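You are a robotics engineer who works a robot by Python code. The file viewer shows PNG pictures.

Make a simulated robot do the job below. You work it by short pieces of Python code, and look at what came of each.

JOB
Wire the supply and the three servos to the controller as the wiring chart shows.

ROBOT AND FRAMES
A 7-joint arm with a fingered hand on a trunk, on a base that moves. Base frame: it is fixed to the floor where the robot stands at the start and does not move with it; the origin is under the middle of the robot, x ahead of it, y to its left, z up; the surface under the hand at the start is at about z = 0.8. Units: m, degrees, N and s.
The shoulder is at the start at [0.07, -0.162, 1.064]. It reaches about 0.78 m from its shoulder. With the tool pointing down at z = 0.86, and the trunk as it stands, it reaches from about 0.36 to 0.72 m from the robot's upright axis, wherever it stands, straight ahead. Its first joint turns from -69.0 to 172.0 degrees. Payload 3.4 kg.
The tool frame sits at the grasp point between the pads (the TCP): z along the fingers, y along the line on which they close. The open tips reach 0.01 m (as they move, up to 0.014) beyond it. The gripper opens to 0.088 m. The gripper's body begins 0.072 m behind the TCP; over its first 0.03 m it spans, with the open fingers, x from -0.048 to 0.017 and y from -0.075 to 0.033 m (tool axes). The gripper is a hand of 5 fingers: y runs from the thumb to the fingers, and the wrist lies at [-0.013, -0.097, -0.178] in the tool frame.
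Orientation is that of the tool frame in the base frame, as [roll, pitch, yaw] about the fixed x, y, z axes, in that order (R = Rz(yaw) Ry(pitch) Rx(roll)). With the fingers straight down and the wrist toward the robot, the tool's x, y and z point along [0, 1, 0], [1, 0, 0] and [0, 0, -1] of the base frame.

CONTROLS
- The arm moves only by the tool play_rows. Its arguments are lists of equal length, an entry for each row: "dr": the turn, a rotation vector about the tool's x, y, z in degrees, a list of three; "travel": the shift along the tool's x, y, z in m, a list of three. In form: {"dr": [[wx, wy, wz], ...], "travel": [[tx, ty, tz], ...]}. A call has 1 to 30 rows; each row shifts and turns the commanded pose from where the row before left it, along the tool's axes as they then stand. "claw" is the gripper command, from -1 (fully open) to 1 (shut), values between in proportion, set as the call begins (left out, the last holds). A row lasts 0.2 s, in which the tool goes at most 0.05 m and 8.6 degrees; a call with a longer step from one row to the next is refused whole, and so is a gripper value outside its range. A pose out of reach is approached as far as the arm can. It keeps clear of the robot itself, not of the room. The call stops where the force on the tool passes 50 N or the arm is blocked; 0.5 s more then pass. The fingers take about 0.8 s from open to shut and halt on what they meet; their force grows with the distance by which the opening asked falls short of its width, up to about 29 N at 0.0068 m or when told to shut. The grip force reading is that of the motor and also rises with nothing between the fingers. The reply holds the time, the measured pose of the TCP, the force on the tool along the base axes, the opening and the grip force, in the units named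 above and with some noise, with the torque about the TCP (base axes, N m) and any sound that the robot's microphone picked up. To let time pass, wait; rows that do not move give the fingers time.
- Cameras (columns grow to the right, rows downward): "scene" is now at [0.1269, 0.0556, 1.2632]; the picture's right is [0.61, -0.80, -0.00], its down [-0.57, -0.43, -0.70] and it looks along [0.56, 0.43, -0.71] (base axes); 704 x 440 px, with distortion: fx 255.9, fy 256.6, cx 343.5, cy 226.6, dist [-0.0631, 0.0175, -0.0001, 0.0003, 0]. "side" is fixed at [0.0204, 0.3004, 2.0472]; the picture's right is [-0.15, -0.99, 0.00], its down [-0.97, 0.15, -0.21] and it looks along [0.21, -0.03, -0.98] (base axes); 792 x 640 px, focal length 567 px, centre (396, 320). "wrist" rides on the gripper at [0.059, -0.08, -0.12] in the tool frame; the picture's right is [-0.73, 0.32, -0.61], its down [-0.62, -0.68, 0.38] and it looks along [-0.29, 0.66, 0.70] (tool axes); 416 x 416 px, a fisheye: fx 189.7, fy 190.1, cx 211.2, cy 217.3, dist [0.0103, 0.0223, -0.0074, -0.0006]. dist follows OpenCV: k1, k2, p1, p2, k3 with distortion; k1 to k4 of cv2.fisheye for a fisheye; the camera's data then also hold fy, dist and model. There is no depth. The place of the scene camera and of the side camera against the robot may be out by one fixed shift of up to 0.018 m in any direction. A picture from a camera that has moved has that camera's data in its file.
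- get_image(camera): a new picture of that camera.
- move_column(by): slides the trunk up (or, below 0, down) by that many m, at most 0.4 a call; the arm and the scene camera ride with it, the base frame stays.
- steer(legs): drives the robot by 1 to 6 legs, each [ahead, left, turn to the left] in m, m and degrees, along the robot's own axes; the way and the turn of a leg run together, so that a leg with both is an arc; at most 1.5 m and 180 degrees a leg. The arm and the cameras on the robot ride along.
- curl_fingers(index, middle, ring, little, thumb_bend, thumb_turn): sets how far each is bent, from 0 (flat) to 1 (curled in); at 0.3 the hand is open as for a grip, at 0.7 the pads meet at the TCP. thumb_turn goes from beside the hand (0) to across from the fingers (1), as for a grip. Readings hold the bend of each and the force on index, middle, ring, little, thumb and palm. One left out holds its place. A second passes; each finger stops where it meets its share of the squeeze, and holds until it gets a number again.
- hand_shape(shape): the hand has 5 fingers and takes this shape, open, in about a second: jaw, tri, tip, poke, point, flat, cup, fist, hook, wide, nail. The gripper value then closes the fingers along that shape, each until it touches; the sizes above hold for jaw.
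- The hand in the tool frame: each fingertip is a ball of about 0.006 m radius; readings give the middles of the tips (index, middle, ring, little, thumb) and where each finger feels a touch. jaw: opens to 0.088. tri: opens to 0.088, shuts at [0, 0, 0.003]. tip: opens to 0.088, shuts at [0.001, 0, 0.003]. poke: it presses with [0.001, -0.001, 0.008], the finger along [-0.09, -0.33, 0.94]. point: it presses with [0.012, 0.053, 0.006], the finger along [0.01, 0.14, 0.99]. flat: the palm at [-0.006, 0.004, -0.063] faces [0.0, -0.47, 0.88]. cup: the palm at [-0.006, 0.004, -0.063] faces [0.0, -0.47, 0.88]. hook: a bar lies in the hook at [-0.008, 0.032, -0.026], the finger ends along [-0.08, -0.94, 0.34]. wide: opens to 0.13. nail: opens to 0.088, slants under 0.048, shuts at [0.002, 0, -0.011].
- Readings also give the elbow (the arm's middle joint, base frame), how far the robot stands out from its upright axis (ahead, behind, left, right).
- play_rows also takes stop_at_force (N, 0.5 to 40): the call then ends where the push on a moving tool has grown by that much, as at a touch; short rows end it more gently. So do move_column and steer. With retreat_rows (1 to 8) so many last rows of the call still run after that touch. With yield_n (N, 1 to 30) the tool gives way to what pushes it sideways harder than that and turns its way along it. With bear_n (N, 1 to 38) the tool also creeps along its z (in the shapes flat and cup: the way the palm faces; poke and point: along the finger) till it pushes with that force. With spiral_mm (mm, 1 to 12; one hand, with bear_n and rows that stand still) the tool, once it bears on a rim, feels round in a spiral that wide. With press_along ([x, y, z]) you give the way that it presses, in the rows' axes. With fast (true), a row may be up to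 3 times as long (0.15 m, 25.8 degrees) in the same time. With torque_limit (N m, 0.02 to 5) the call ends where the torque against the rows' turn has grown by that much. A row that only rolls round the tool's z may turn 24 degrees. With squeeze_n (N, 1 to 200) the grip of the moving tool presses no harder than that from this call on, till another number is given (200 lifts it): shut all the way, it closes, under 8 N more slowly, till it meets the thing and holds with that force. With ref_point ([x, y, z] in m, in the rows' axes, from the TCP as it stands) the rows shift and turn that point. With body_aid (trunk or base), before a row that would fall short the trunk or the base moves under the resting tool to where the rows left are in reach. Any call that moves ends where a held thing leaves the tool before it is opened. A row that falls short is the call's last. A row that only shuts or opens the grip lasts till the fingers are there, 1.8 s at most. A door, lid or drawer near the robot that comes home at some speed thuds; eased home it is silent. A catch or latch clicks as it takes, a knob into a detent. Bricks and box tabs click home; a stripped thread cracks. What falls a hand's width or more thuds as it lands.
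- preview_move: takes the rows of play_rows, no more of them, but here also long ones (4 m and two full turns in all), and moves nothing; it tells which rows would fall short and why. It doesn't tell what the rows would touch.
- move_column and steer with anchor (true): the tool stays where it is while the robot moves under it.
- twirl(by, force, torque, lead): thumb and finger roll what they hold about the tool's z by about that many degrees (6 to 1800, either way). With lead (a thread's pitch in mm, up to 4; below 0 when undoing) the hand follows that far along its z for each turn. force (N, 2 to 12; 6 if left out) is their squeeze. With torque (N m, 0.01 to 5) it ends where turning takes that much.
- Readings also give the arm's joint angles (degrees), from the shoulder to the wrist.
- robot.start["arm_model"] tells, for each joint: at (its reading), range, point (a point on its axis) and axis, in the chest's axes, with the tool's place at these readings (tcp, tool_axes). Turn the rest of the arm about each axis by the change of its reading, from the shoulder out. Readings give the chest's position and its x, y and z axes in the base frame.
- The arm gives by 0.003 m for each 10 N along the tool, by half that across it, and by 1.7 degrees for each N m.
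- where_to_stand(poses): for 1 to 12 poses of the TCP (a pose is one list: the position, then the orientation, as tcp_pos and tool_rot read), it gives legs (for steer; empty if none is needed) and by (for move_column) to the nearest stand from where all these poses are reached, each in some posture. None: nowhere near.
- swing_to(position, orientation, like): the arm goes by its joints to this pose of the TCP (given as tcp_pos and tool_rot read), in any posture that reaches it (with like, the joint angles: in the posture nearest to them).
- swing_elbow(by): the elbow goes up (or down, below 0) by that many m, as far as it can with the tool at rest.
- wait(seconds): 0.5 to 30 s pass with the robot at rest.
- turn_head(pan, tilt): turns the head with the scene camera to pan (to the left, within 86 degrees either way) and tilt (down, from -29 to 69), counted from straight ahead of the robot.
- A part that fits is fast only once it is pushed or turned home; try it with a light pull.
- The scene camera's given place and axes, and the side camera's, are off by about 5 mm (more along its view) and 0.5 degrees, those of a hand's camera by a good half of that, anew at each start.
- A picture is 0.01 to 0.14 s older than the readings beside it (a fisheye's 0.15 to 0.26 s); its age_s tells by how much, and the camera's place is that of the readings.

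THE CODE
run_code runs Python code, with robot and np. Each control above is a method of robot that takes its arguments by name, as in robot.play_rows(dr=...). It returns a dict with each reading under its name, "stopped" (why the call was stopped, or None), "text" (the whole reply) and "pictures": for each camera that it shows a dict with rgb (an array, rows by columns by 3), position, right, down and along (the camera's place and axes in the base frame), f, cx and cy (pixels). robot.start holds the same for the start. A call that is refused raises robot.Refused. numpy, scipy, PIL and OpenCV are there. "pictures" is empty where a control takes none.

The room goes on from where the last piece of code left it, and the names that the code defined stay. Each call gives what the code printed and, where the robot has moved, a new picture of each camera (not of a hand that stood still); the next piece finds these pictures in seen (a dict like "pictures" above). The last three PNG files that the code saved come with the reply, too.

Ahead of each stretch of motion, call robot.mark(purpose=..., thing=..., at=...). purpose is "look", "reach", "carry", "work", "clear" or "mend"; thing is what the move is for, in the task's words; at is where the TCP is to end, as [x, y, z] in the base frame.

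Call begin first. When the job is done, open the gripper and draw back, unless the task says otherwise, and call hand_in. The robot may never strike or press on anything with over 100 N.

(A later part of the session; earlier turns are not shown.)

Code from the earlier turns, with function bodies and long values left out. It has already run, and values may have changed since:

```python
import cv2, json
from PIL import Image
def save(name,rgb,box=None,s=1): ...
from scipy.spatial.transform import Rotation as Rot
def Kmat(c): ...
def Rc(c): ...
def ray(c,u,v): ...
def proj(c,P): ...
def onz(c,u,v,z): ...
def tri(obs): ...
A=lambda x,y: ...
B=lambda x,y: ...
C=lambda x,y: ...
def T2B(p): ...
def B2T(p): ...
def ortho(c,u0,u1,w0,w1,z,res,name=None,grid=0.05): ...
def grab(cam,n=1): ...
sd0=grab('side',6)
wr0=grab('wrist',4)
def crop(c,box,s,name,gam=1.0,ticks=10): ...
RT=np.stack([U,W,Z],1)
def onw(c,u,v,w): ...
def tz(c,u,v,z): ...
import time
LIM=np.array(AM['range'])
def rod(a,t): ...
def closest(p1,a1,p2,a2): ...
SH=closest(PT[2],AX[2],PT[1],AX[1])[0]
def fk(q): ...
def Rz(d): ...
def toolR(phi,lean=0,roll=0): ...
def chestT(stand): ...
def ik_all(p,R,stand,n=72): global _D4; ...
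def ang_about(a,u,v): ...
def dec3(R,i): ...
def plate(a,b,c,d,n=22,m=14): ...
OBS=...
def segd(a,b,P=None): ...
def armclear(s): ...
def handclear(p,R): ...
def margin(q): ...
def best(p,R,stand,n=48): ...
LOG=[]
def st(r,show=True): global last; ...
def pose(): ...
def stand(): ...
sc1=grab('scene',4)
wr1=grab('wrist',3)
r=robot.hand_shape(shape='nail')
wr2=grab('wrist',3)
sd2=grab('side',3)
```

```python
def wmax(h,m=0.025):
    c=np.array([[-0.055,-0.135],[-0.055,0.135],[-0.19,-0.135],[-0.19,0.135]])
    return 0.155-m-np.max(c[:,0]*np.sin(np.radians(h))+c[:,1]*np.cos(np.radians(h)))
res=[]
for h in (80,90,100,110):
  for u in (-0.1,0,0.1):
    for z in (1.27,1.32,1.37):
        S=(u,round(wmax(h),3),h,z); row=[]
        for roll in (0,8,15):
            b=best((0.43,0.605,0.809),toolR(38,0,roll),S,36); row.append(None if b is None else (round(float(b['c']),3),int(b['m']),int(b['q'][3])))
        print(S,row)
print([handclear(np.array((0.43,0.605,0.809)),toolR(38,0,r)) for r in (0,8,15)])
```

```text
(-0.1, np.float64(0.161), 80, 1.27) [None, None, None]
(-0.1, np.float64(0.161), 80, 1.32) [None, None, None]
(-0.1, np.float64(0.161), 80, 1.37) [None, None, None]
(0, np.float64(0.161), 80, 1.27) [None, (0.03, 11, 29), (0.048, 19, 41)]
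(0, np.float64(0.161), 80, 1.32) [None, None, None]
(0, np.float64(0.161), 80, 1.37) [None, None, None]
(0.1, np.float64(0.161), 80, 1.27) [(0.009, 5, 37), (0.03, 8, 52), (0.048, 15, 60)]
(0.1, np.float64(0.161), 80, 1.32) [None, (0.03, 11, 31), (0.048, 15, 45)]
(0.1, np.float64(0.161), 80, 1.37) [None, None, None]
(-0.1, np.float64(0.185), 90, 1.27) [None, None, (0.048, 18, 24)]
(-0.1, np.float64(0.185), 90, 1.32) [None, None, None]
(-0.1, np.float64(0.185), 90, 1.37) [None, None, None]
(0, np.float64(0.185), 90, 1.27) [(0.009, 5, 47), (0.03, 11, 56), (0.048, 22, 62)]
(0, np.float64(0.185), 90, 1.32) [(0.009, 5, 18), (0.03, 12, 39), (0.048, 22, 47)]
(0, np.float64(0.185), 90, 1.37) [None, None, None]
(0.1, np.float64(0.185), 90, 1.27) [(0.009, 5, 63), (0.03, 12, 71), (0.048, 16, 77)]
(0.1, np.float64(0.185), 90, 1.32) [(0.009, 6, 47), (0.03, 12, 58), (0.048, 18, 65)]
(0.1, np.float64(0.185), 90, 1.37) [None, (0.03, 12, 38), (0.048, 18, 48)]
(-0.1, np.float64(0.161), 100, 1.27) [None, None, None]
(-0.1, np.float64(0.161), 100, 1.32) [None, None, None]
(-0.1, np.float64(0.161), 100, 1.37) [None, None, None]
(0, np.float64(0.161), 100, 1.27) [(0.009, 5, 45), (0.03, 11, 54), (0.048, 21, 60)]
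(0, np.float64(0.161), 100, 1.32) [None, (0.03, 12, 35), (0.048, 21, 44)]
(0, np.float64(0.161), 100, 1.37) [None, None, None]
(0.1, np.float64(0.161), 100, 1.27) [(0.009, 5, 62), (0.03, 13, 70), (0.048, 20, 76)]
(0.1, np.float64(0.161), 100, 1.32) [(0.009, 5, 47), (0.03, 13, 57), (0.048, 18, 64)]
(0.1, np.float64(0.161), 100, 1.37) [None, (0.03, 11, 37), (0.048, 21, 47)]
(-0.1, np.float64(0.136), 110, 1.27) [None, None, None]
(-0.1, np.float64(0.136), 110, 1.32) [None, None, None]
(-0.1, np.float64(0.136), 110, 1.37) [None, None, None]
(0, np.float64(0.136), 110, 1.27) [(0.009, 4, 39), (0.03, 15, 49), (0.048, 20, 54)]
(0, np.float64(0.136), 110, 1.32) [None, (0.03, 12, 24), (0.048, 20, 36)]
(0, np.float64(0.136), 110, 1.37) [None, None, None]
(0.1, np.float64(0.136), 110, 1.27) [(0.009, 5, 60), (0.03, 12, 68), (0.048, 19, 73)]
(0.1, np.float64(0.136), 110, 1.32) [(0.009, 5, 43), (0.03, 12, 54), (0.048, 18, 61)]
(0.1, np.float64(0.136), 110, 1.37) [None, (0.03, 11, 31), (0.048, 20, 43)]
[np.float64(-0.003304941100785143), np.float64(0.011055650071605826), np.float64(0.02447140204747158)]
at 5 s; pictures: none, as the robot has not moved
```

```python
from scipy.spatial.transform import Slerp
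def slerpR(Ra,Rb,t): return Ra@Rot.from_rotvec(Rot.from_matrix(Ra.T@Rb).as_rotvec()*t).as_matrix()
def plan(wps,v=0.035,wv=7.0,start=None,smooth=0,ease=True):
    "wps: list of (p,R) in table frame -> list of poses, one a row"
    p0,R0_=start if start is not None else pose()
    K=[(np.array(p0,float),R0_)]+[(np.array(p,float),R) for p,R in wps]
    dense=[K[0]]
    for (pa,Ra),(pb,Rb) in zip(K[:-1],K[1:]):
        L=max(np.linalg.norm(pb-pa)/v,np.degrees(Rot.from_matrix(Ra.T@Rb).magnitude())/wv); n=max(1,int(np.ceil(L*10)))
        dense+=[(pa+(pb-pa)*t,slerpR(Ra,Rb,t)) for t in np.arange(1,n+1)/n]
    if smooth:
        Pp=np.array([d[0] for d in dense]); N=len(Pp); Q=Pp.copy(); RR=[]
        for i in range(N):
            k=min(smooth,i,N-1-i); Q[i]=Pp[i-k:i+k+1].mean(0)
            RR.append(Rot.from_matrix(np.array([d[1] for d in dense[i-k:i+k+1]])).mean().as_matrix())
        dense=list(zip(Q,RR))
    s=np.r_[0,np.cumsum([max(np.linalg.norm(b[0]-a[0])/v,np.degrees(Rot.from_matrix(a[1].T@b[1]).magnitude())/wv,1e-9) for a,b in zip(dense[:-1],dense[1:])])]
    n=max(1,int(np.ceil(s[-1]+(1 if ease and s[-1]>1.5 else 0)))); wts=np.ones(n)
    if ease and n>2: wts[0]=wts[-1]=0.5
    ss=np.cumsum(wts)/wts.sum()*s[-1]; out=[]
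    for x in ss:
        i=min(max(np.searchsorted(s,x),1),len(s)-1); t=np.clip((x-s[i-1])/(s[i]-s[i-1]),0,1)
        out.append((dense[i-1][0]+(dense[i][0]-dense[i-1][0])*t,slerpR(dense[i-1][1],dense[i][1],t)))
    return [K[0]]+out
def rows(path):
    dr=[];tr=[]
    for (pa,Ra),(pb,Rb) in zip(path[:-1],path[1:]):
        tr.append((Ra.T@(pb-pa)).round(6).tolist()); dr.append(np.degrees(Rot.from_matrix(Ra.T@Rb).as_rotvec()).round(4).tolist())
    return dr,tr
def sim(path,S=None,q=None,show=True,every=2):
    S=stand() if S is None else S; cp,cR=chestT(S); q=np.array(last['joint angles'] if q is None else q,float)
    for k,(p,R) in enumerate(path[1:]):
        pc=cR.T@(p-cp); Rc_=cR.T@R
        for it in range(40):
            f=fk(q); e=np.r_[pc-f['p'],0.2*Rot.from_matrix(Rc_@f['R'].T).as_rotvec()]
            if np.linalg.norm(e)<2e-4: break
            J=np.vstack([np.cross(f['ax'],f['p']-f['pt']).T,0.2*f['ax'].T])
            wt=np.ones(7)
            for _ in range(3):
                dq=np.degrees(wt*(J.T@np.linalg.solve((J*wt)@J.T+1e-5*np.eye(6),e*min(1,0.02/np.linalg.norm(e)))))
                bad=((q+dq<LIM[:,0])|(q+dq>LIM[:,1]))&(wt>0.01)
                if not bad.any(): break
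                wt[bad]=1e-4
            q=np.clip(q+dq,LIM[:,0],LIM[:,1])
        f=fk(q); s=dict(sh=cp+cR@SH,el=cp+cR@f['el'],wr=cp+cR@f['wr'])
        if show and (k%every==0 or k==len(path)-2): print(k,p.round(3),'err %.3f'%np.linalg.norm(e),q.round(),'el',s['el'].round(2),'arm %.3f hand %.3f'%(armclear(s),handclear(p,R)))
    return q
def go(path,show=True,**kw):
    dr,tr=rows(path)
    for i in range(0,len(dr),30):
        r=robot.play_rows(dr=dr[i:i+30],travel=tr[i:i+30],**kw); st(r,show)
        if r['stopped']: print(r['text']); break
    return r
def pv(path):
    dr,tr=rows(path); print(robot.preview_move(dr=dr[:30],travel=tr[:30])['text'])
def rebase(p,R,Sa,Sb):
    pa,Ra=chestT(Sa); pb,Rb=chestT(Sb); return pb+Rb@Ra.T@(np.array(p)-pa),Rb@Ra.T@R
SR=(0.0,0.18,90,1.321)
pa=rebase((0.33,0.50,1.12),toolR(225),SR,stand()); print(pa[0])
path=plan([pa]); q=sim(path); pv(path)
p2=plan([((0.33,0.46,0.97),toolR(255,5)),((0.33,0.45,0.90),toolR(262,8)),((0.15,0.45,0.90),toolR(262,8))],start=((0.33,0.50,1.12),toolR(225))); q=sim(p2,SR,q)
p3=plan([((0.25,0.54,1.0),toolR(215)),((0.33,0.58,1.0),toolR(130)),((0.40,0.59,0.92),toolR(60,0,10)),((0.43,0.605,0.81),toolR(38,0,14))],start=p2[-1]); q=sim(p3,SR,q)
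```

```text
[0.4532 0.0917 1.1201]
0 [0.496 0.216 1.22 ] err 0.000 [ 76.  81. -57. 121.  76. -77.  37.] el [ 0.47 -0.13  1.32] arm 0.073 hand 0.055
2 [0.483 0.177 1.189] err 0.000 [ 70.  92. -60. 125.  84. -62.  20.] el [ 0.45 -0.18  1.33] arm 0.083 hand 0.067
4 [0.47  0.139 1.159] err 0.000 [ 67. 101. -67. 127.  96. -51.  -3.] el [ 0.42 -0.21  1.35] arm 0.074 hand 0.074
6 [0.457 0.101 1.128] err 0.000 [ 66. 107. -75. 126. 109. -46. -31.] el [ 0.4  -0.24  1.35] arm 0.066 hand 0.068
7 [0.453 0.092 1.12 ] err 0.000 [ 66. 108. -77. 126. 112. -45. -37.] el [ 0.4  -0.24  1.36] arm 0.064 hand 0.066
every row is in reach
fingertips at the last pose, as now bent (base frame): [[0.354, -0.3, 1.118], [0.323, -0.341, 1.159], [0.33, -0.353, 1.163], [0.336, -0.361, 1.167], [0.284, -0.369, 1.12]]
0 [0.33  0.496 1.104] err 0.000 [ 65. 107. -81. 125. 113. -44. -44.] el [0.46 0.19 1.35] arm 0.081 hand 0.143
2 [0.33  0.478 1.038] err 0.000 [ 64. 104. -93. 120. 118. -38. -68.] el [0.47 0.21 1.34] arm 0.077 hand 0.079
4 [0.33  0.461 0.973] err 0.000 [  63.   97. -104.  113.  125.  -35.  -94.] el [0.47 0.24 1.32] arm 0.074 hand 0.015
6 [0.33  0.451 0.906] err 0.000 [  59.   88. -113.  104.  140.  -28. -119.] el [0.47 0.27 1.29] arm 0.032 hand 0.012
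8 [0.268 0.45  0.9  ] err 0.000 [  61.   84. -117.  114.  121.  -17.  -98.] el [0.46 0.29 1.28] arm 0.027 hand 0.013
10 [0.201 0.45  0.9  ] err 0.000 [  66.   76. -125.  122.   61.  -11.  -34.] el [0.45 0.33 1.27] arm 0.027 hand 0.010
12 [0.15 0.45 0.9 ] err 0.000 [  50.   70. -107.  126.   38.  -21.  -10.] el [0.44 0.34 1.23] arm 0.024 hand 0.008
0 [0.157 0.456 0.907] err 0.000 [  51.   72. -106.  127.   39.  -21.   -8.] el [0.44 0.34 1.24] arm 0.029 hand 0.005
2 [0.186 0.482 0.936] err 0.000 [  52.   78. -102.  128.   43.  -22.    1.] el [0.46 0.32 1.26] arm 0.052 hand 0.005
4 [0.215 0.508 0.965] err 0.000 [ 55.  83. -98. 129.  47. -24.  10.] el [0.46 0.3  1.28] arm 0.079 hand 0.030
6 [0.244 0.534 0.994] err 0.000 [ 58.  86. -94. 128.  52. -28.  19.] el [0.47 0.29 1.29] arm 0.077 hand 0.070
8 [0.26  0.545 1.   ] err 0.000 [ 58.  87. -92. 129.  40. -33.  41.] el [0.47 0.29 1.3 ] arm 0.077 hand 0.084
10 [0.273 0.551 1.   ] err 0.000 [ 57.  86. -91. 131.  29. -41.  61.] el [0.47 0.29 1.3 ] arm 0.077 hand 0.095
12 [0.286 0.558 1.   ] err 0.000 [ 56.  85. -90. 132.  24. -51.  76.] el [0.46 0.3  1.29] arm 0.078 hand 0.112
14 [0.299 0.564 1.   ] err 0.000 [ 56.  82. -89. 132.  23. -62.  88.] el [0.46 0.31 1.28] arm 0.081 hand 0.117
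16 [0.312 0.571 1.   ] err 0.000 [ 56.  79. -88. 130.  25. -72.  99.] el [0.46 0.32 1.28] arm 0.085 hand 0.126
18 [0.325 0.577 1.   ] err 0.000 [ 62.  76. -93. 127.  29. -81. 109.] el [0.45 0.34 1.27] arm 0.091 hand 0.126
20 [0.338 0.581 0.991] err 0.000 [  86.   71. -120.  123.   36.  -81.  126.] el [0.44 0.37 1.3 ] arm 0.100 hand 0.119
22 [0.351 0.583 0.975] err 0.000 [  87.   67. -123.  116.   43.  -81.  136.] el [0.44 0.39 1.3 ] arm 0.107 hand 0.094
24 [0.365 0.585 0.96 ] err 0.000 [  85.   65. -121.  109.   51.  -80.  143.] el [0.43 0.4  1.29] arm 0.113 hand 0.071
26 [0.379 0.587 0.944] err 0.000 [  82.   63. -119.  101.   58.  -79.  149.] el [0.42 0.41 1.29] arm 0.102 hand 0.052
28 [0.392 0.589 0.929] err 0.000 [  79.   61. -117.   92.   66.  -78.  154.] el [0.42 0.41 1.28] arm 0.082 hand 0.038
30 [0.408 0.594 0.892] err 0.000 [  73.   57. -115.   79.   74.  -73.  157.] el [0.41 0.43 1.26] arm 0.064 hand 0.029
32 [0.426 0.603 0.826] err 0.000 [  62.   48. -112.   53.   86.  -65.  153.] el [0.37 0.45 1.2 ] arm 0.049 hand 0.023
33 [0.43  0.605 0.81 ] err 0.000 [  58.   44. -110.   44.   89.  -64.  150.] el [0.35 0.45 1.19] arm 0.046 hand 0.023
at 5 s; pictures: scene, wrist, side
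```

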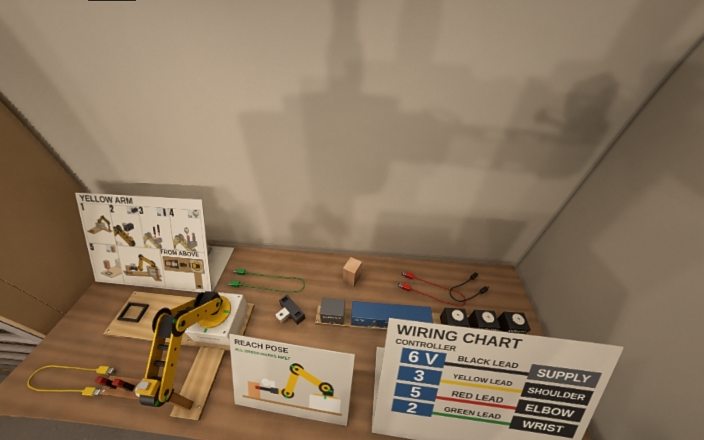

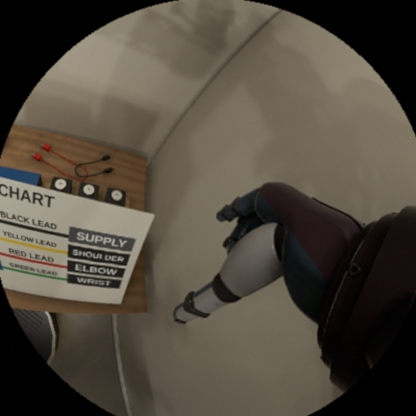

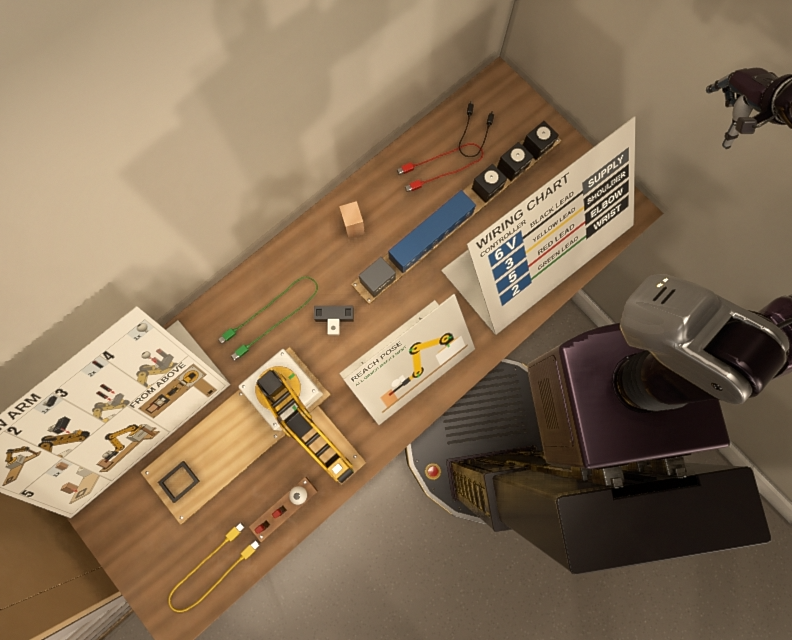

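```python
robot.mark(purpose='reach',thing='black lead',at=T2B([0.428,0.604,0.81]).tolist())
r=go(path,claw=0.45); print(r['fingertips'],r['bend'])
r=robot.steer(legs=[[0.175,0.051,32.2]]); st(r); print(r['text'])
r=robot.turn_head(pan=0,tilt=66); st(r)
```

```text
t 8.0 stop None p [0.4536 0.0917 1.1206] phi -167.3 zdir [ 0.006 -0.004 -1.   ] F [-0.   0.1 -0.1] w 0.0228 gf 0.0
   q [64.4, 108.0, -75.8, 126.2, 111.3, -45.4, -36.6] el [ 0.396 -0.241  1.357] stand [ 0.002 -0.002 57.7    1.32 ]
[[0.0023, 0.0178, -0.0092], [-0.0087, -0.0022, -0.0395], [-0.0206, -0.0064, -0.0464], [-0.0311, -0.0071, -0.0523], [0.002, -0.0182, -0.0107]] [0.7, 0.93, 0.95, 0.96, 0.5, 1.0]
t 10.1 stop None p [0.3341 0.4971 1.1222] phi -135.0 zdir [ 0.002  0.002 -1.   ] F [0.4 0.1 0. ] w 0.0228 gf 0.1
   q [64.5, 108.1, -75.8, 126.2, 111.5, -45.3, -36.7] el [0.463 0.188 1.356] stand [ 0.003  0.176 89.976  1.321]
clock: 10.1
tcp_pos: [0.5987, -0.0168, 1.1222]
tool_rot: [-180.0, 0.2, 167.3]
wrist_force: [0.3, -0.3, 0.0]
wrist_torque: [-0.01, 0.04, 0.04]
width: 0.0228
finger_force: 0.1
shape: nail
bend: [0.7, 0.93, 0.95, 0.96, 0.5, 1.0]
finger forces: [0.0, 0.1, 0.0, 0.1, 0.1, 0.0]
fingertips: [[0.0023, 0.0178, -0.0092], [-0.0087, -0.0022, -0.0395], [-0.0206, -0.0064, -0.0464], [-0.0311, -0.0071, -0.0523], [0.002, -0.0182, -0.0107]]
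joint angles: [64.5, 108.1, -75.8, 126.2, 111.5, -45.3, -36.7]
elbow: [0.4065, -0.2906, 1.3559]
trunk travel left (down, up): [-0.807, 0.133]
robot x, y, heading: [0.1524, 0.0969, 32.2]
stands out: [0.368, 0.261, 0.261, 0.528]
chest position: [0.1505, 0.0921, 1.3206]
chest axes: [[0.8455, 0.534, 0.0019], [-0.534, 0.8455, 0.0026], [-0.0002, -0.0032, 1.0]]
head pan, tilt: [37.3, 45.3]
t 11.6 stop None p [0.3325 0.4983 1.1205] phi -134.9 zdir [ 0.004  0.001 -1.   ] F [-0.5  0.3  0.3] w 0.0228 gf 0.0
   q [64.5, 108.1, -75.8, 126.3, 111.5, -45.3, -36.6] el [0.466 0.19  1.358] stand [ 0.003  0.179 89.976  1.321]
at 12 s; pictures: scene, wrist, side
```

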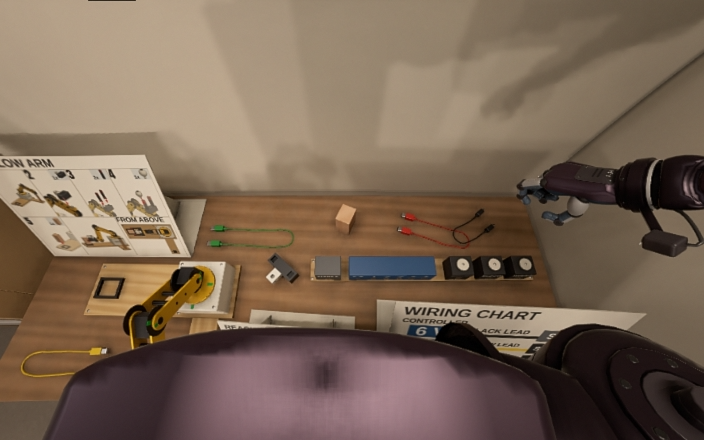

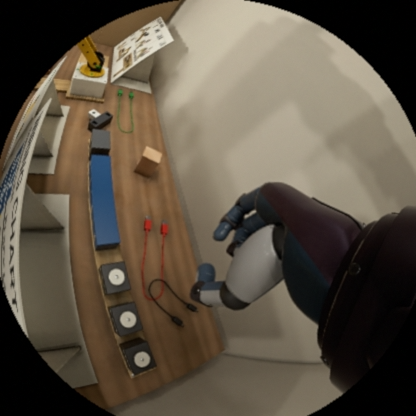

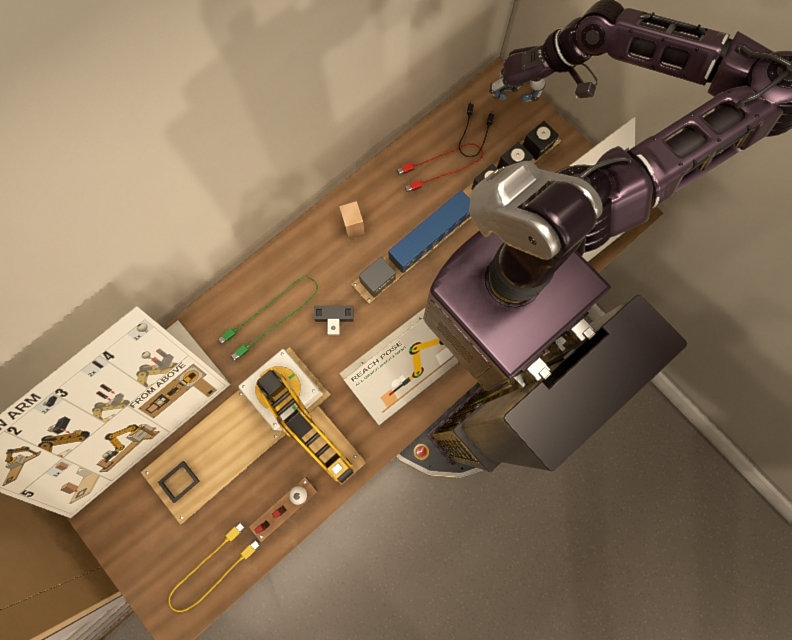

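```python
def grab(cam,n=1,m=0):
    "mean of n pictures; the camera's place is the mean of max(n,m) readings"
    cs=[robot.get_image(camera=cam)['pictures'][cam] for i in range(max(n,m))]
    c=dict(cs[-1]); c['rgb']=np.clip(np.mean([x['rgb'].astype(float) for x in cs],0)+.5,0,255).astype(np.uint8)
    c['position']=np.mean([x['position'] for x in cs],0); c['sd']=np.std([x['position'] for x in cs],0)
    M=Rot.from_matrix(np.array([Rc(x).T for x in cs])).mean().as_matrix().T
    c['right'],c['down'],c['along']=M
    return c
t0=time.time(); wr3=grab('wrist',10); print(time.time()-t0,wr3['sd'],B2T(wr3['position'])); sc3=grab('scene',6); print(sc3['sd'])
crop(wr3,(0,90,220,410),4,'a.png',0.6,20)
crop(sc3,(230,190,570,340),4.5,'b.png',0.7,20);
```

```text
3.3552982807159424 [0. 0. 0.] [0.3475 0.3991 1.2407]
[0. 0. 0.]
at 12 s; pictures: a.png, b.png
```

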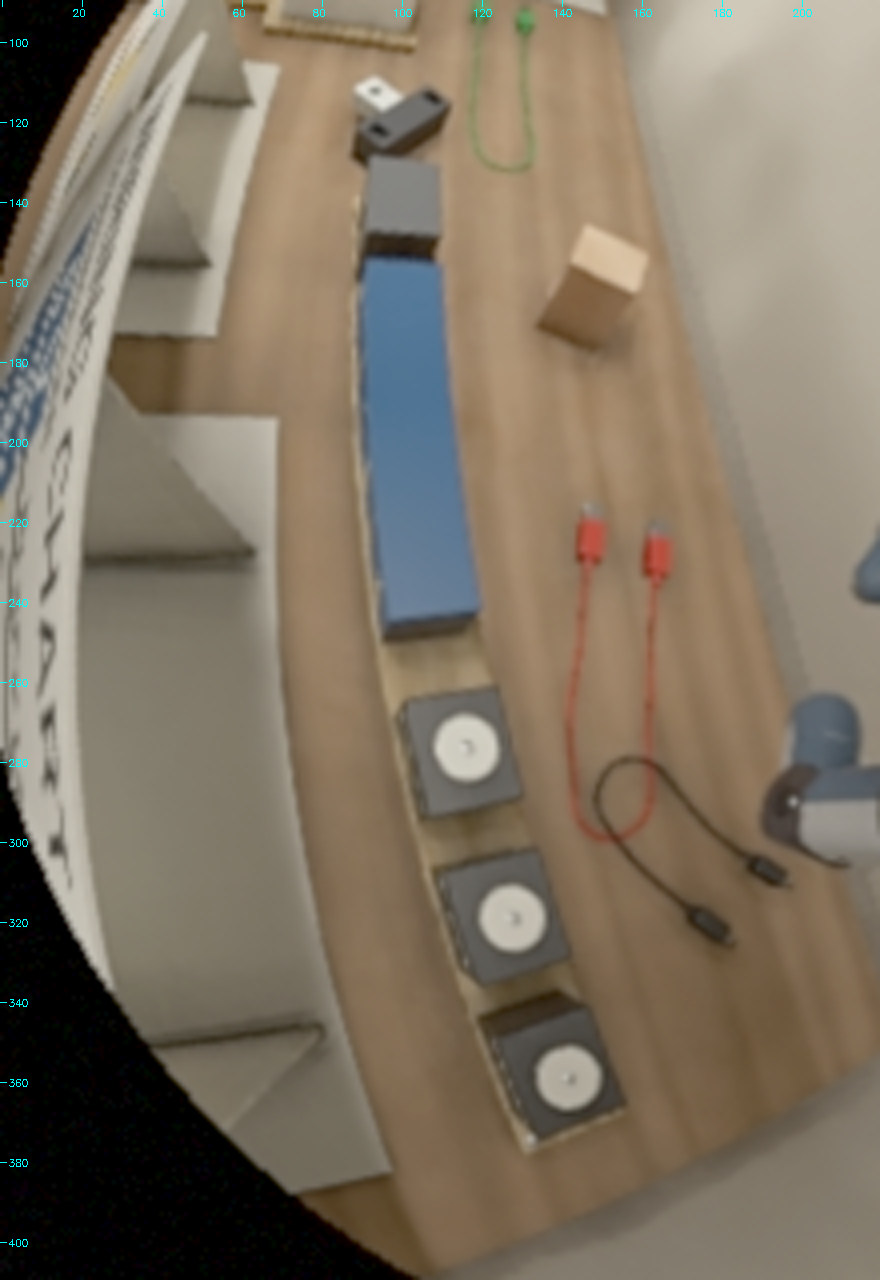

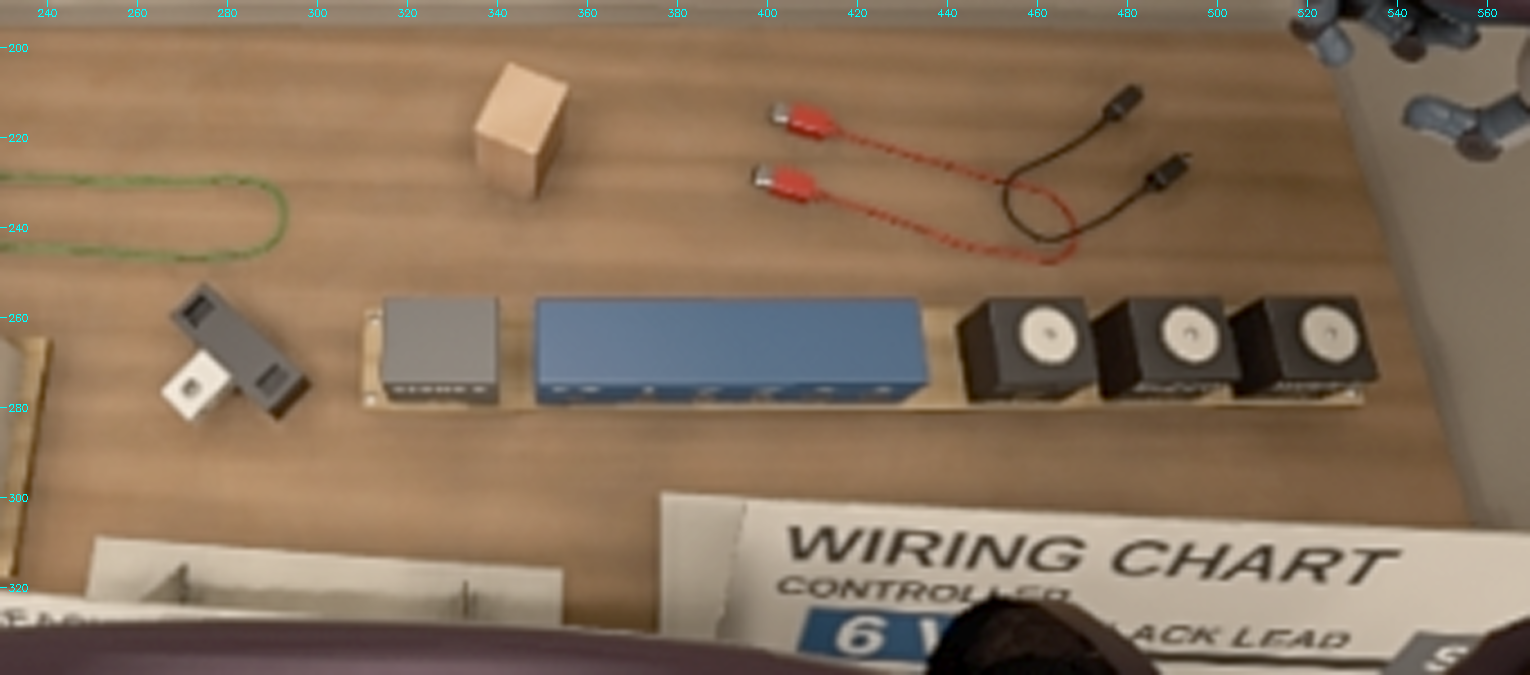

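```python
def onu(c,u,v,uu):
    d=B2T(ray(c,u,v)); p=B2T(c['position']); return p+d*(uu-p[0])/d[0]
for uv in [(63,227.3),(80,346),(69,193.5),(97,382),(52,155.5),(63,115)]: print(uv,tz(wr3,*uv,0.803))
g1=tz(wr3,63,227.3,0.803); print(onu(wr3,27,184,g1[0])); g2=tz(wr3,80,346,0.803); print(onu(wr3,56,371,g2[0]))
for n,a,b,c in [('ctl top FR',(95.5,244.5),(435.8,274.6),(475.3,205)),('ctl top BR',(119.3,241.5),(433.2,255.6),(461,189.3)),('horn1',(116,276),(462.7,263.5),(491,176.5)),('horn2',(127.7,318.7),(494,263.5),(517.3,154.3)),('horn3',(141.3,358.6),(525,263.3),(543,132.2)),('blk2',(176.5,320.3),(488.6,227.8),(490,118.3)),('blk1',(191,306.8),(479,212),(469.7,108.3))]:
    print(n,B2T(tri([(wr3,*a),(sc3,*b)])[0]),B2T(tri([(wr3,*a),(sd0,*c)])[0]),B2T(tri([(sc3,*b),(sd0,*c)])[0]),np.round(tri([(wr3,*a),(sc3,*b),(sd0,*c)])[1],4))
```

```text
(63, 227.3) [0.1904 0.3802 0.803 ]
(80, 346) [0.4421 0.3703 0.803 ]
(69, 193.5) [0.1067 0.396  0.803 ]
(97, 382) [0.527 0.377 0.803]
(52, 155.5) [-0.0058  0.3429  0.803 ]
(63, 115) [-0.1681  0.3513  0.803 ]
[0.1904 0.3334 0.9841]
[0.4421 0.3317 0.9352]
ctl top FR [0.2429 0.4506 0.8336] [0.2425 0.4533 0.8341] [0.2633 0.4683 0.7791] [0.0047 0.0004 0.0051]
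ctl top BR [0.2422 0.503  0.8355] [0.2424 0.5047 0.8364] [0.2605 0.5197 0.7888] [0.0025 0.0007 0.0032]
horn1 [0.3152 0.479  0.8433] [0.3147 0.482  0.8399] [0.3522 0.5031 0.7628] [0.002  0.0016 0.0034]
horn2 [0.4056 0.4815 0.8345] [0.4065 0.4864 0.8258] [0.3888 0.4768 0.8606] [0.0013 0.0029 0.0041]
horn3 [0.4993 0.4837 0.8256] [0.5079 0.4932 0.8001] [0.4645 0.4743 0.872 ] [0.0024 0.0039 0.0063]
blk2 [0.4575 0.6175 0.7679] [0.46   0.6242 0.7572] [0.4654 0.6241 0.7503] [0.002  0.0034 0.0023]
blk1 [0.4352 0.6697 0.7739] [0.4366 0.6758 0.7652] [0.4423 0.6769 0.7569] [0.0021 0.0029 0.0022]
at 12 s; pictures: none, as the robot has not moved
```

```python
crop(wr1,(10,130,170,320),6,'a.png',0.6,10)
print('chart TR',B2T(tri([(wr0,276,100),(wr1,155,213.5)])[0]),tri([(wr0,276,100),(wr1,155,213.5)])[1])
print('chart BR',B2T(tri([(wr0,154.5,304.5),(wr1,121,304)])[0]))
for n,a,b in [('horn1',(61.5,184.5),(116,276)),('horn2',(89.3,189.5),(127.7,318.7)),('horn3',(116.5,195.5),(141.3,358.6)),('blk2',(106,172),(176.5,320.3)),('blk1',(106.5,157.5),(191,306.8))]:
    p,e=tri([(wr1,*a),(wr3,*b)]); print(n,B2T(p),e[0])
for n,a,b in [('horn1',(462.7,263.5),(491,176.5)),('horn2',(494,263.5),(517.3,154.3)),('horn3',(525,263.3),(543,132.2))]: print(n,tz(sc3,*a,0.865),tz(sd0,*b,0.865))
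```

```text
chart TR [0.5223 0.3362 1.0645] [np.float64(4.021796035348036e-05), np.float64(4.021796035340213e-05)]
chart BR [0.5163 0.1826 0.8049]
horn1 [0.3166 0.4756 0.8588] 6.204278961816866e-05
horn2 [0.4    0.4753 0.8646] 0.0013738252696888756
horn3 [0.4817 0.4745 0.8665] 0.002661912656883617
blk2 [0.4454 0.6025 0.795 ] 0.007085474083462371
blk1 [0.4299 0.6561 0.8002] 0.0009462194318472553
horn1 [0.3048 0.4732 0.865 ] [0.3031 0.4783 0.865 ]
horn2 [0.3869 0.4724 0.865 ] [0.3856 0.4789 0.865 ]
horn3 [0.4699 0.472  0.865 ] [0.4684 0.4803 0.865 ]
at 12 s; pictures: a.png
```

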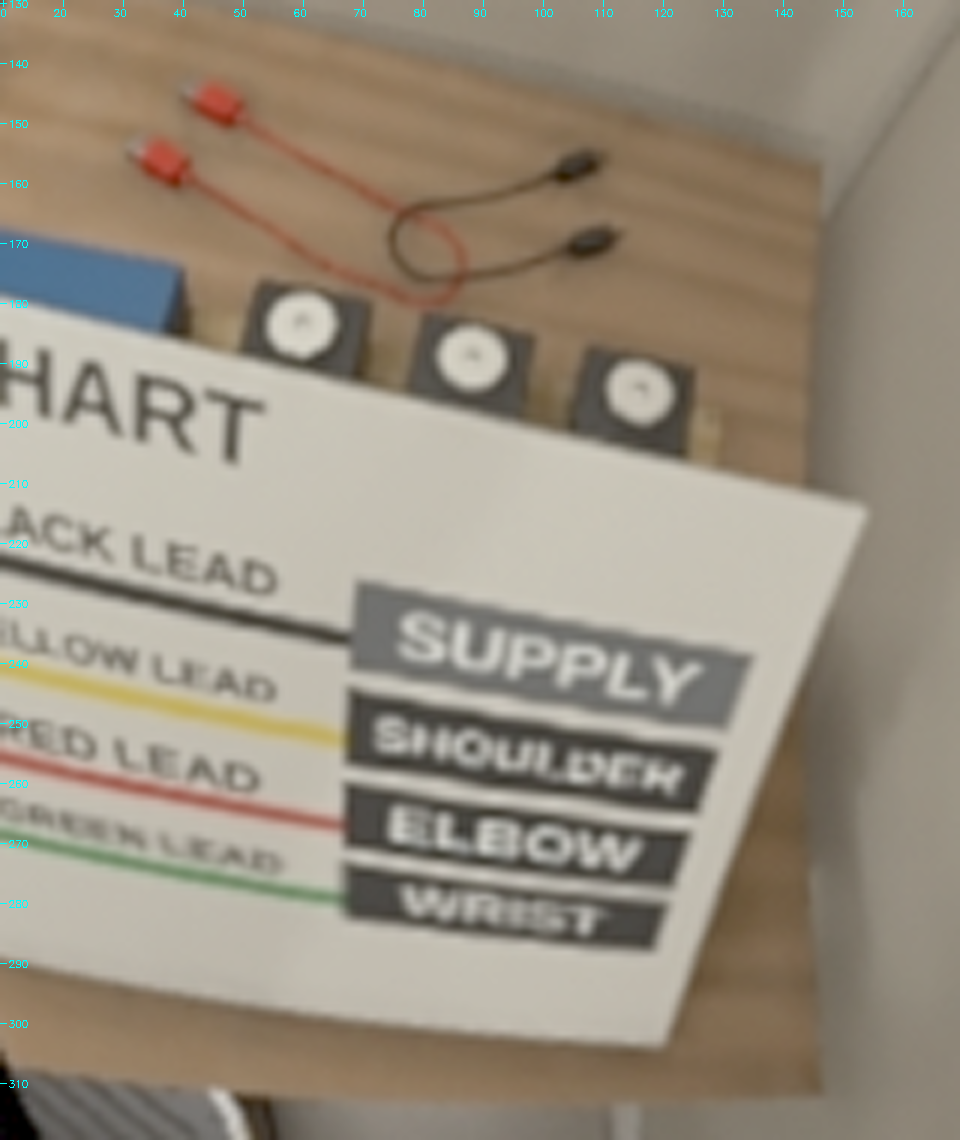

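```python
SHIFT=np.array([0.014,-0.002,0.002])
OBS={k:v+SHIFT for k,v in OBS.items()}
OBS['gus']=np.vstack([plate((0.19,0.382,.803),(0.19,0.25,.803),(0.19,0.33,1.0),(0.19,0.325,1.0),8,20),plate((0.44,0.37,.803),(0.44,0.25,.803),(0.44,0.315,1.0),(0.44,0.31,1.0),8,20),plate((-0.006,0.345,.803),(-0.006,0.25,.803),(-0.006,0.30,.94),(-0.006,0.295,.94),6,14),plate((-0.168,0.355,.803),(-0.168,0.25,.803),(-0.168,0.315,.94),(-0.168,0.31,.94),6,14)])
OBSP=np.vstack(list(OBS.values()))
path=plan([((0.30,0.485,0.96),toolR(250,0)),((0.285,0.462,0.885),toolR(254,8))],v=0.03,smooth=10); sim(path,every=1)
p,R=path[-1]; print('cam',p+R@np.array([.059,-.08,-.12]))
```

```text
0 [0.33  0.497 1.107] err 0.000 [ 64. 107. -78. 126. 112. -44. -41.] el [0.47 0.19 1.35] arm 0.077 hand 0.144
1 [0.324 0.495 1.081] err 0.000 [ 63. 105. -83. 124. 112. -41. -47.] el [0.47 0.2  1.35] arm 0.075 hand 0.125
2 [0.319 0.493 1.054] err 0.000 [ 62. 102. -86. 123. 113. -38. -53.] el [0.47 0.22 1.34] arm 0.073 hand 0.101
3 [0.314 0.491 1.028] err 0.000 [ 60.  99. -90. 120. 114. -36. -60.] el [0.47 0.23 1.33] arm 0.071 hand 0.077
4 [0.308 0.488 1.001] err 0.000 [ 59.  95. -93. 118. 115. -35. -66.] el [0.47 0.25 1.32] arm 0.070 hand 0.056
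5 [0.303 0.486 0.975] err 0.000 [ 57.  92. -96. 115. 117. -33. -73.] el [0.47 0.26 1.31] arm 0.071 hand 0.038
6 [0.298 0.481 0.949] err 0.000 [ 55.  89. -98. 113. 118. -29. -79.] el [0.47 0.27 1.3 ] arm 0.072 hand 0.023
7 [0.293 0.474 0.923] err 0.000 [  52.   87. -101.  112.  119.  -23.  -85.] el [0.47 0.28 1.29] arm 0.053 hand 0.017
8 [0.288 0.466 0.898] err 0.000 [  48.   84. -103.  111.  122.  -16.  -93.] el [0.47 0.29 1.28] arm 0.030 hand 0.022
9 [0.285 0.462 0.885] err 0.000 [  45.   83. -102.  110.  126.  -13.  -98.] el [0.47 0.29 1.27] arm 0.019 hand 0.023
cam [0.3412 0.3677 0.9956]
at 12 s; pictures: none, as the robot has not moved
```

```python
robot.mark(purpose='look',thing='servo labels and sockets',at=T2B([0.285,0.465,0.888]).tolist())
path=plan([((0.30,0.488,0.955),toolR(250,0)),((0.285,0.465,0.888),toolR(254,6))],v=0.03,smooth=8)
r=go(path)
wr4=grab('wrist',10); sc4=grab('scene',4)
crop(wr4,(20,90,240,416),4,'a.png',0.55,20)
def face(c,u0,u1,z0,z1,w,res,name=None,gam=0.55):
    us=np.arange(u0,u1,res); zs=np.arange(z1,z0,-res); uu,zz=np.meshgrid(us,zs)
    q=proj(c,T2B(np.stack([uu.ravel(),np.full(uu.size,w),zz.ravel()],1))).astype(np.float32)
    im=cv2.remap(c['rgb'],q[:,0].reshape(uu.shape),q[:,1].reshape(uu.shape),cv2.INTER_CUBIC); im=(255*(im/255.)**gam).astype(np.uint8)
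    for g in np.arange(np.ceil(u0/.02)*.02,u1,.02):
        x=int(round((g-u0)/res)); cv2.line(im,(x,0),(x,8),(0,255,255),1); cv2.putText(im,'%.2f'%g,(x-14,20),0,0.35,(0,255,255),1)
    for g in np.arange(np.ceil(z0/.01)*.01,z1,.01):
        y=int(round((z1-g)/res)); cv2.line(im,(0,y),(8,y),(0,255,255),1); cv2.putText(im,'%.2f'%g,(10,y+4),0,0.35,(0,255,255),1)
    if name: Image.fromarray(im).save(name)
    return im
Image.fromarray(np.vstack([face(wr4,-0.07,0.27,0.79,0.88,0.452,0.00025),face(wr4,0.19,0.53,0.79,0.88,0.452,0.00025)[:,:1360]])).save('b.png')
```

```text
t 13.9 stop None p [0.2874 0.4652 0.8875] phi -106.1 zdir [ 0.029  0.095 -0.995] F [0.6 0.8 0.3] w 0.0228 gf 0.0
   q [43.7, 82.8, -98.5, 108.7, 122.4, -17.2, -93.0] el [0.465 0.291 1.27 ] stand [ 0.003  0.18  89.976  1.321]
at 14 s; pictures: scene, wrist, side, a.png, b.png
```

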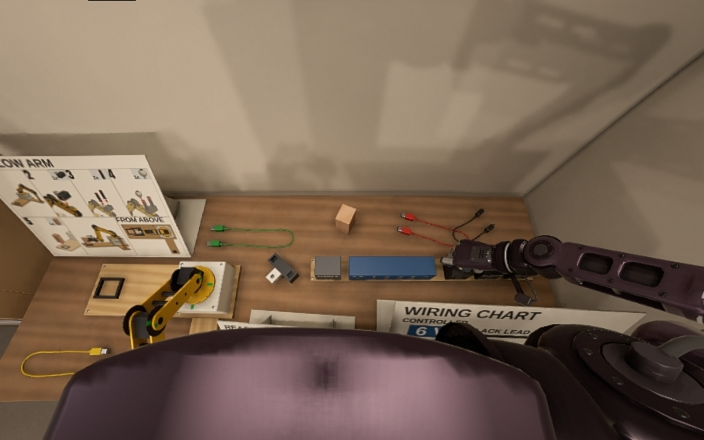

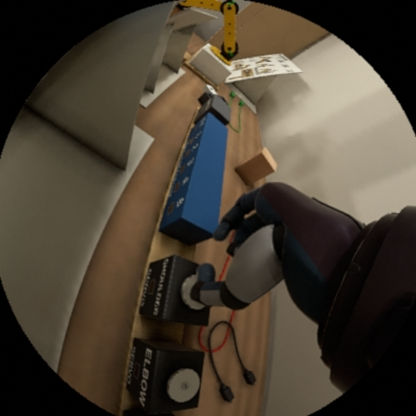

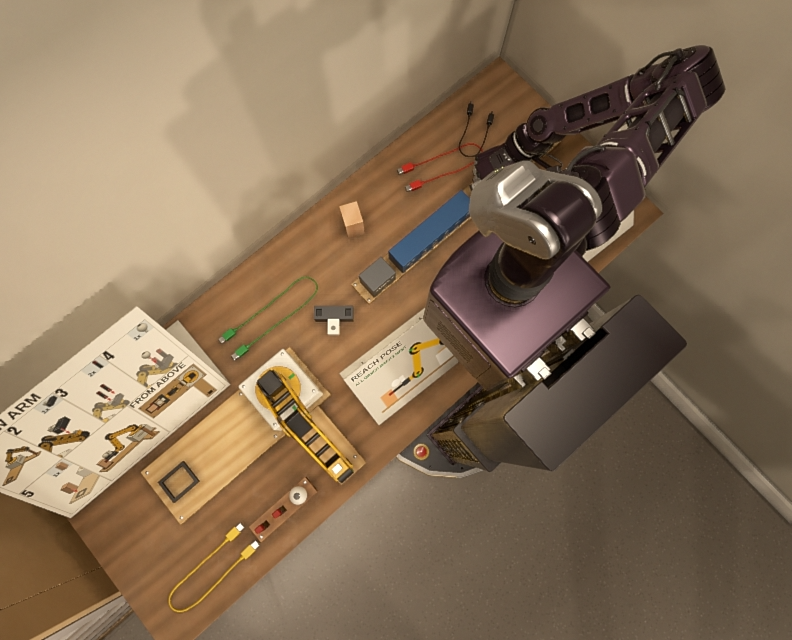

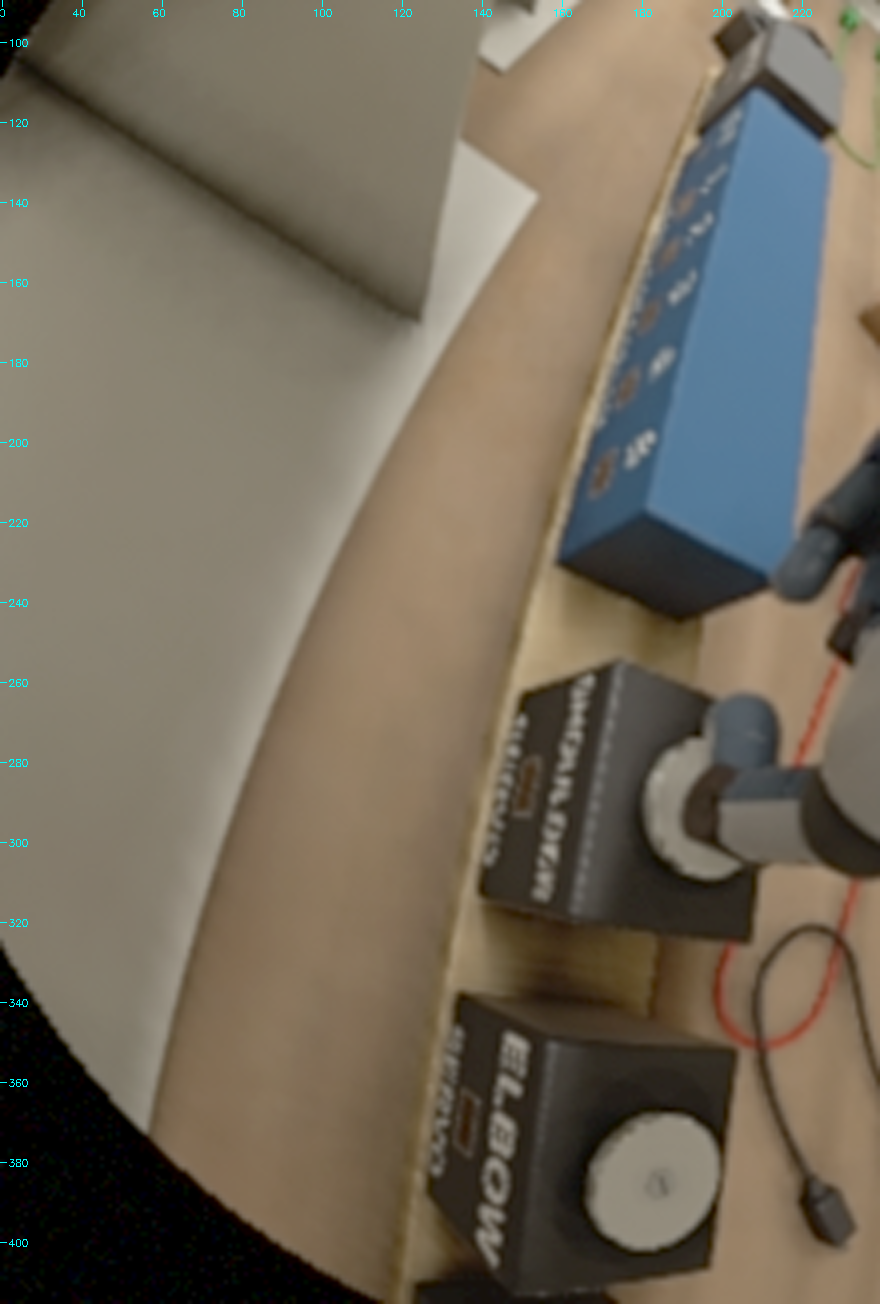

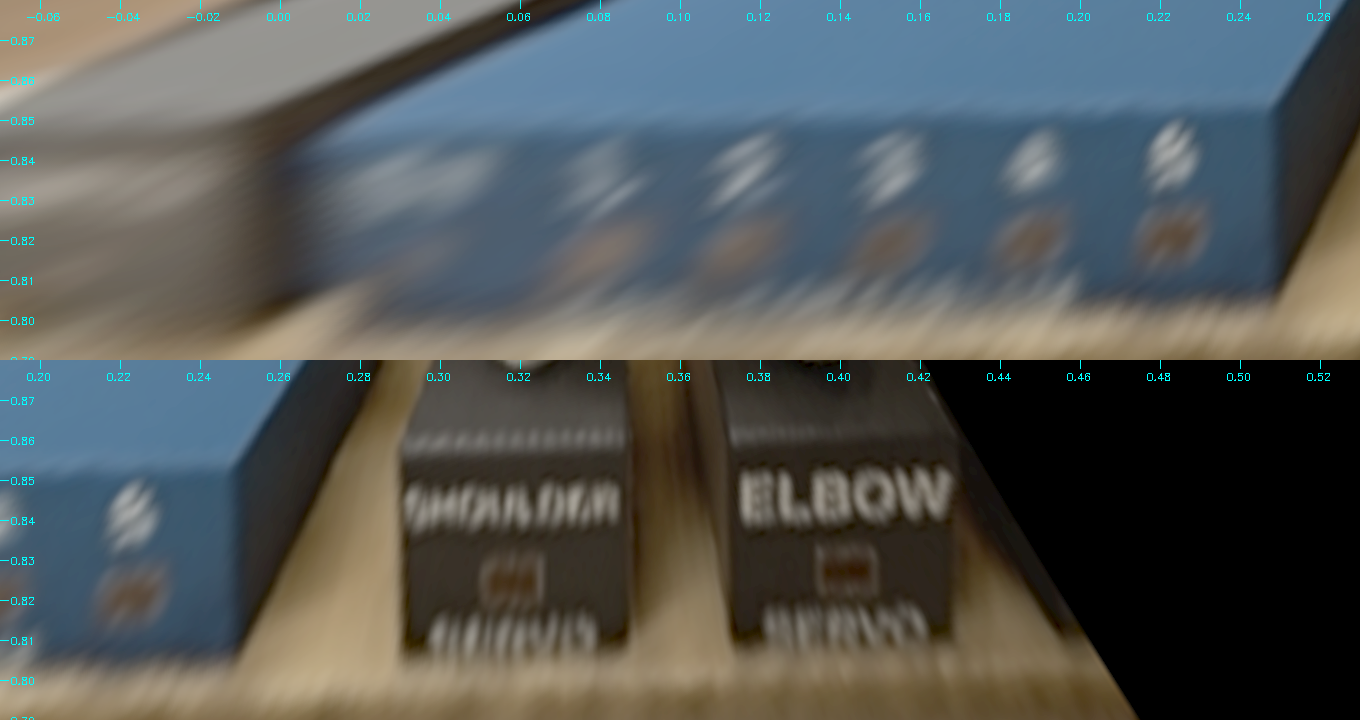

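```python
from scipy.optimize import least_squares
from scipy.ndimage import map_coordinates, gaussian_filter
CAMP=np.array([0.059,-0.08,-0.12])
def toolpose_r(r): return np.array(r['tcp_pos']),Rot.from_euler('xyz',r['tool_rot'],degrees=True).as_matrix()
# camera mount as given, in the tool frame
ms=[];mp=[]
for c,r in [(wr0,robot.start),(wr1,LOG[0]),(wr2,LOG[1]),(wr3,LOG[4]),(wr4,LOG[5])]:
    p,R=toolpose_r(r); mp.append(R.T@(c['position']-p)); ms.append(R.T@Rc(c).T); print(mp[-1],np.degrees(Rot.from_matrix(ms[0].T@ms[-1]).as_rotvec()))
# FK from joint angles against the TCP reading
for r in LOG:
    f=fk(np.array(r['joint angles'])); cR=np.array(r['chest axes']).T; p=np.array(r['chest position'])+cR@f['p']
    print(B2T(p-r['tcp_pos'])*1000, np.degrees(Rot.from_matrix((cR@f['R'])@toolpose_r(r)[1].T).as_rotvec()).round(2))
crop(wr4,(150,85,240,255),8,'a.png',0.55,10); crop(wr4,(115,245,225,416),8,'b.png',0.5,10);
```

```text
[ 0.0583 -0.0792 -0.1197] [0. 0. 0.]
[ 0.0577 -0.0799 -0.1195] [-0.0472 -0.085  -0.1111]
[ 0.0576 -0.0805 -0.1201] [-0.1001 -0.1375 -0.12  ]
[ 0.0593 -0.0809 -0.1203] [-0.2069 -0.0647  0.0373]
[ 0.0599 -0.0809 -0.1189] [-0.1962  0.1082  0.0179]
[-1.123  -0.4964  0.0278] [-0.11  0.11 -0.03]
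[-0.8244 -0.4249  0.531 ] [-0.16  0.    0.09]
[-2.3559  0.0994 -1.1781] [-0.08  0.1   0.02]
[-2.2795 -0.7587 -0.4113] [-0.18 -0.14 -0.09]
[-0.973   0.3919  0.8627] [-0.11 -0.02 -0.17]
[-1.3704  0.8777  0.7977] [ 0.03 -0.13 -0.06]
at 14 s; pictures: a.png, b.png
```

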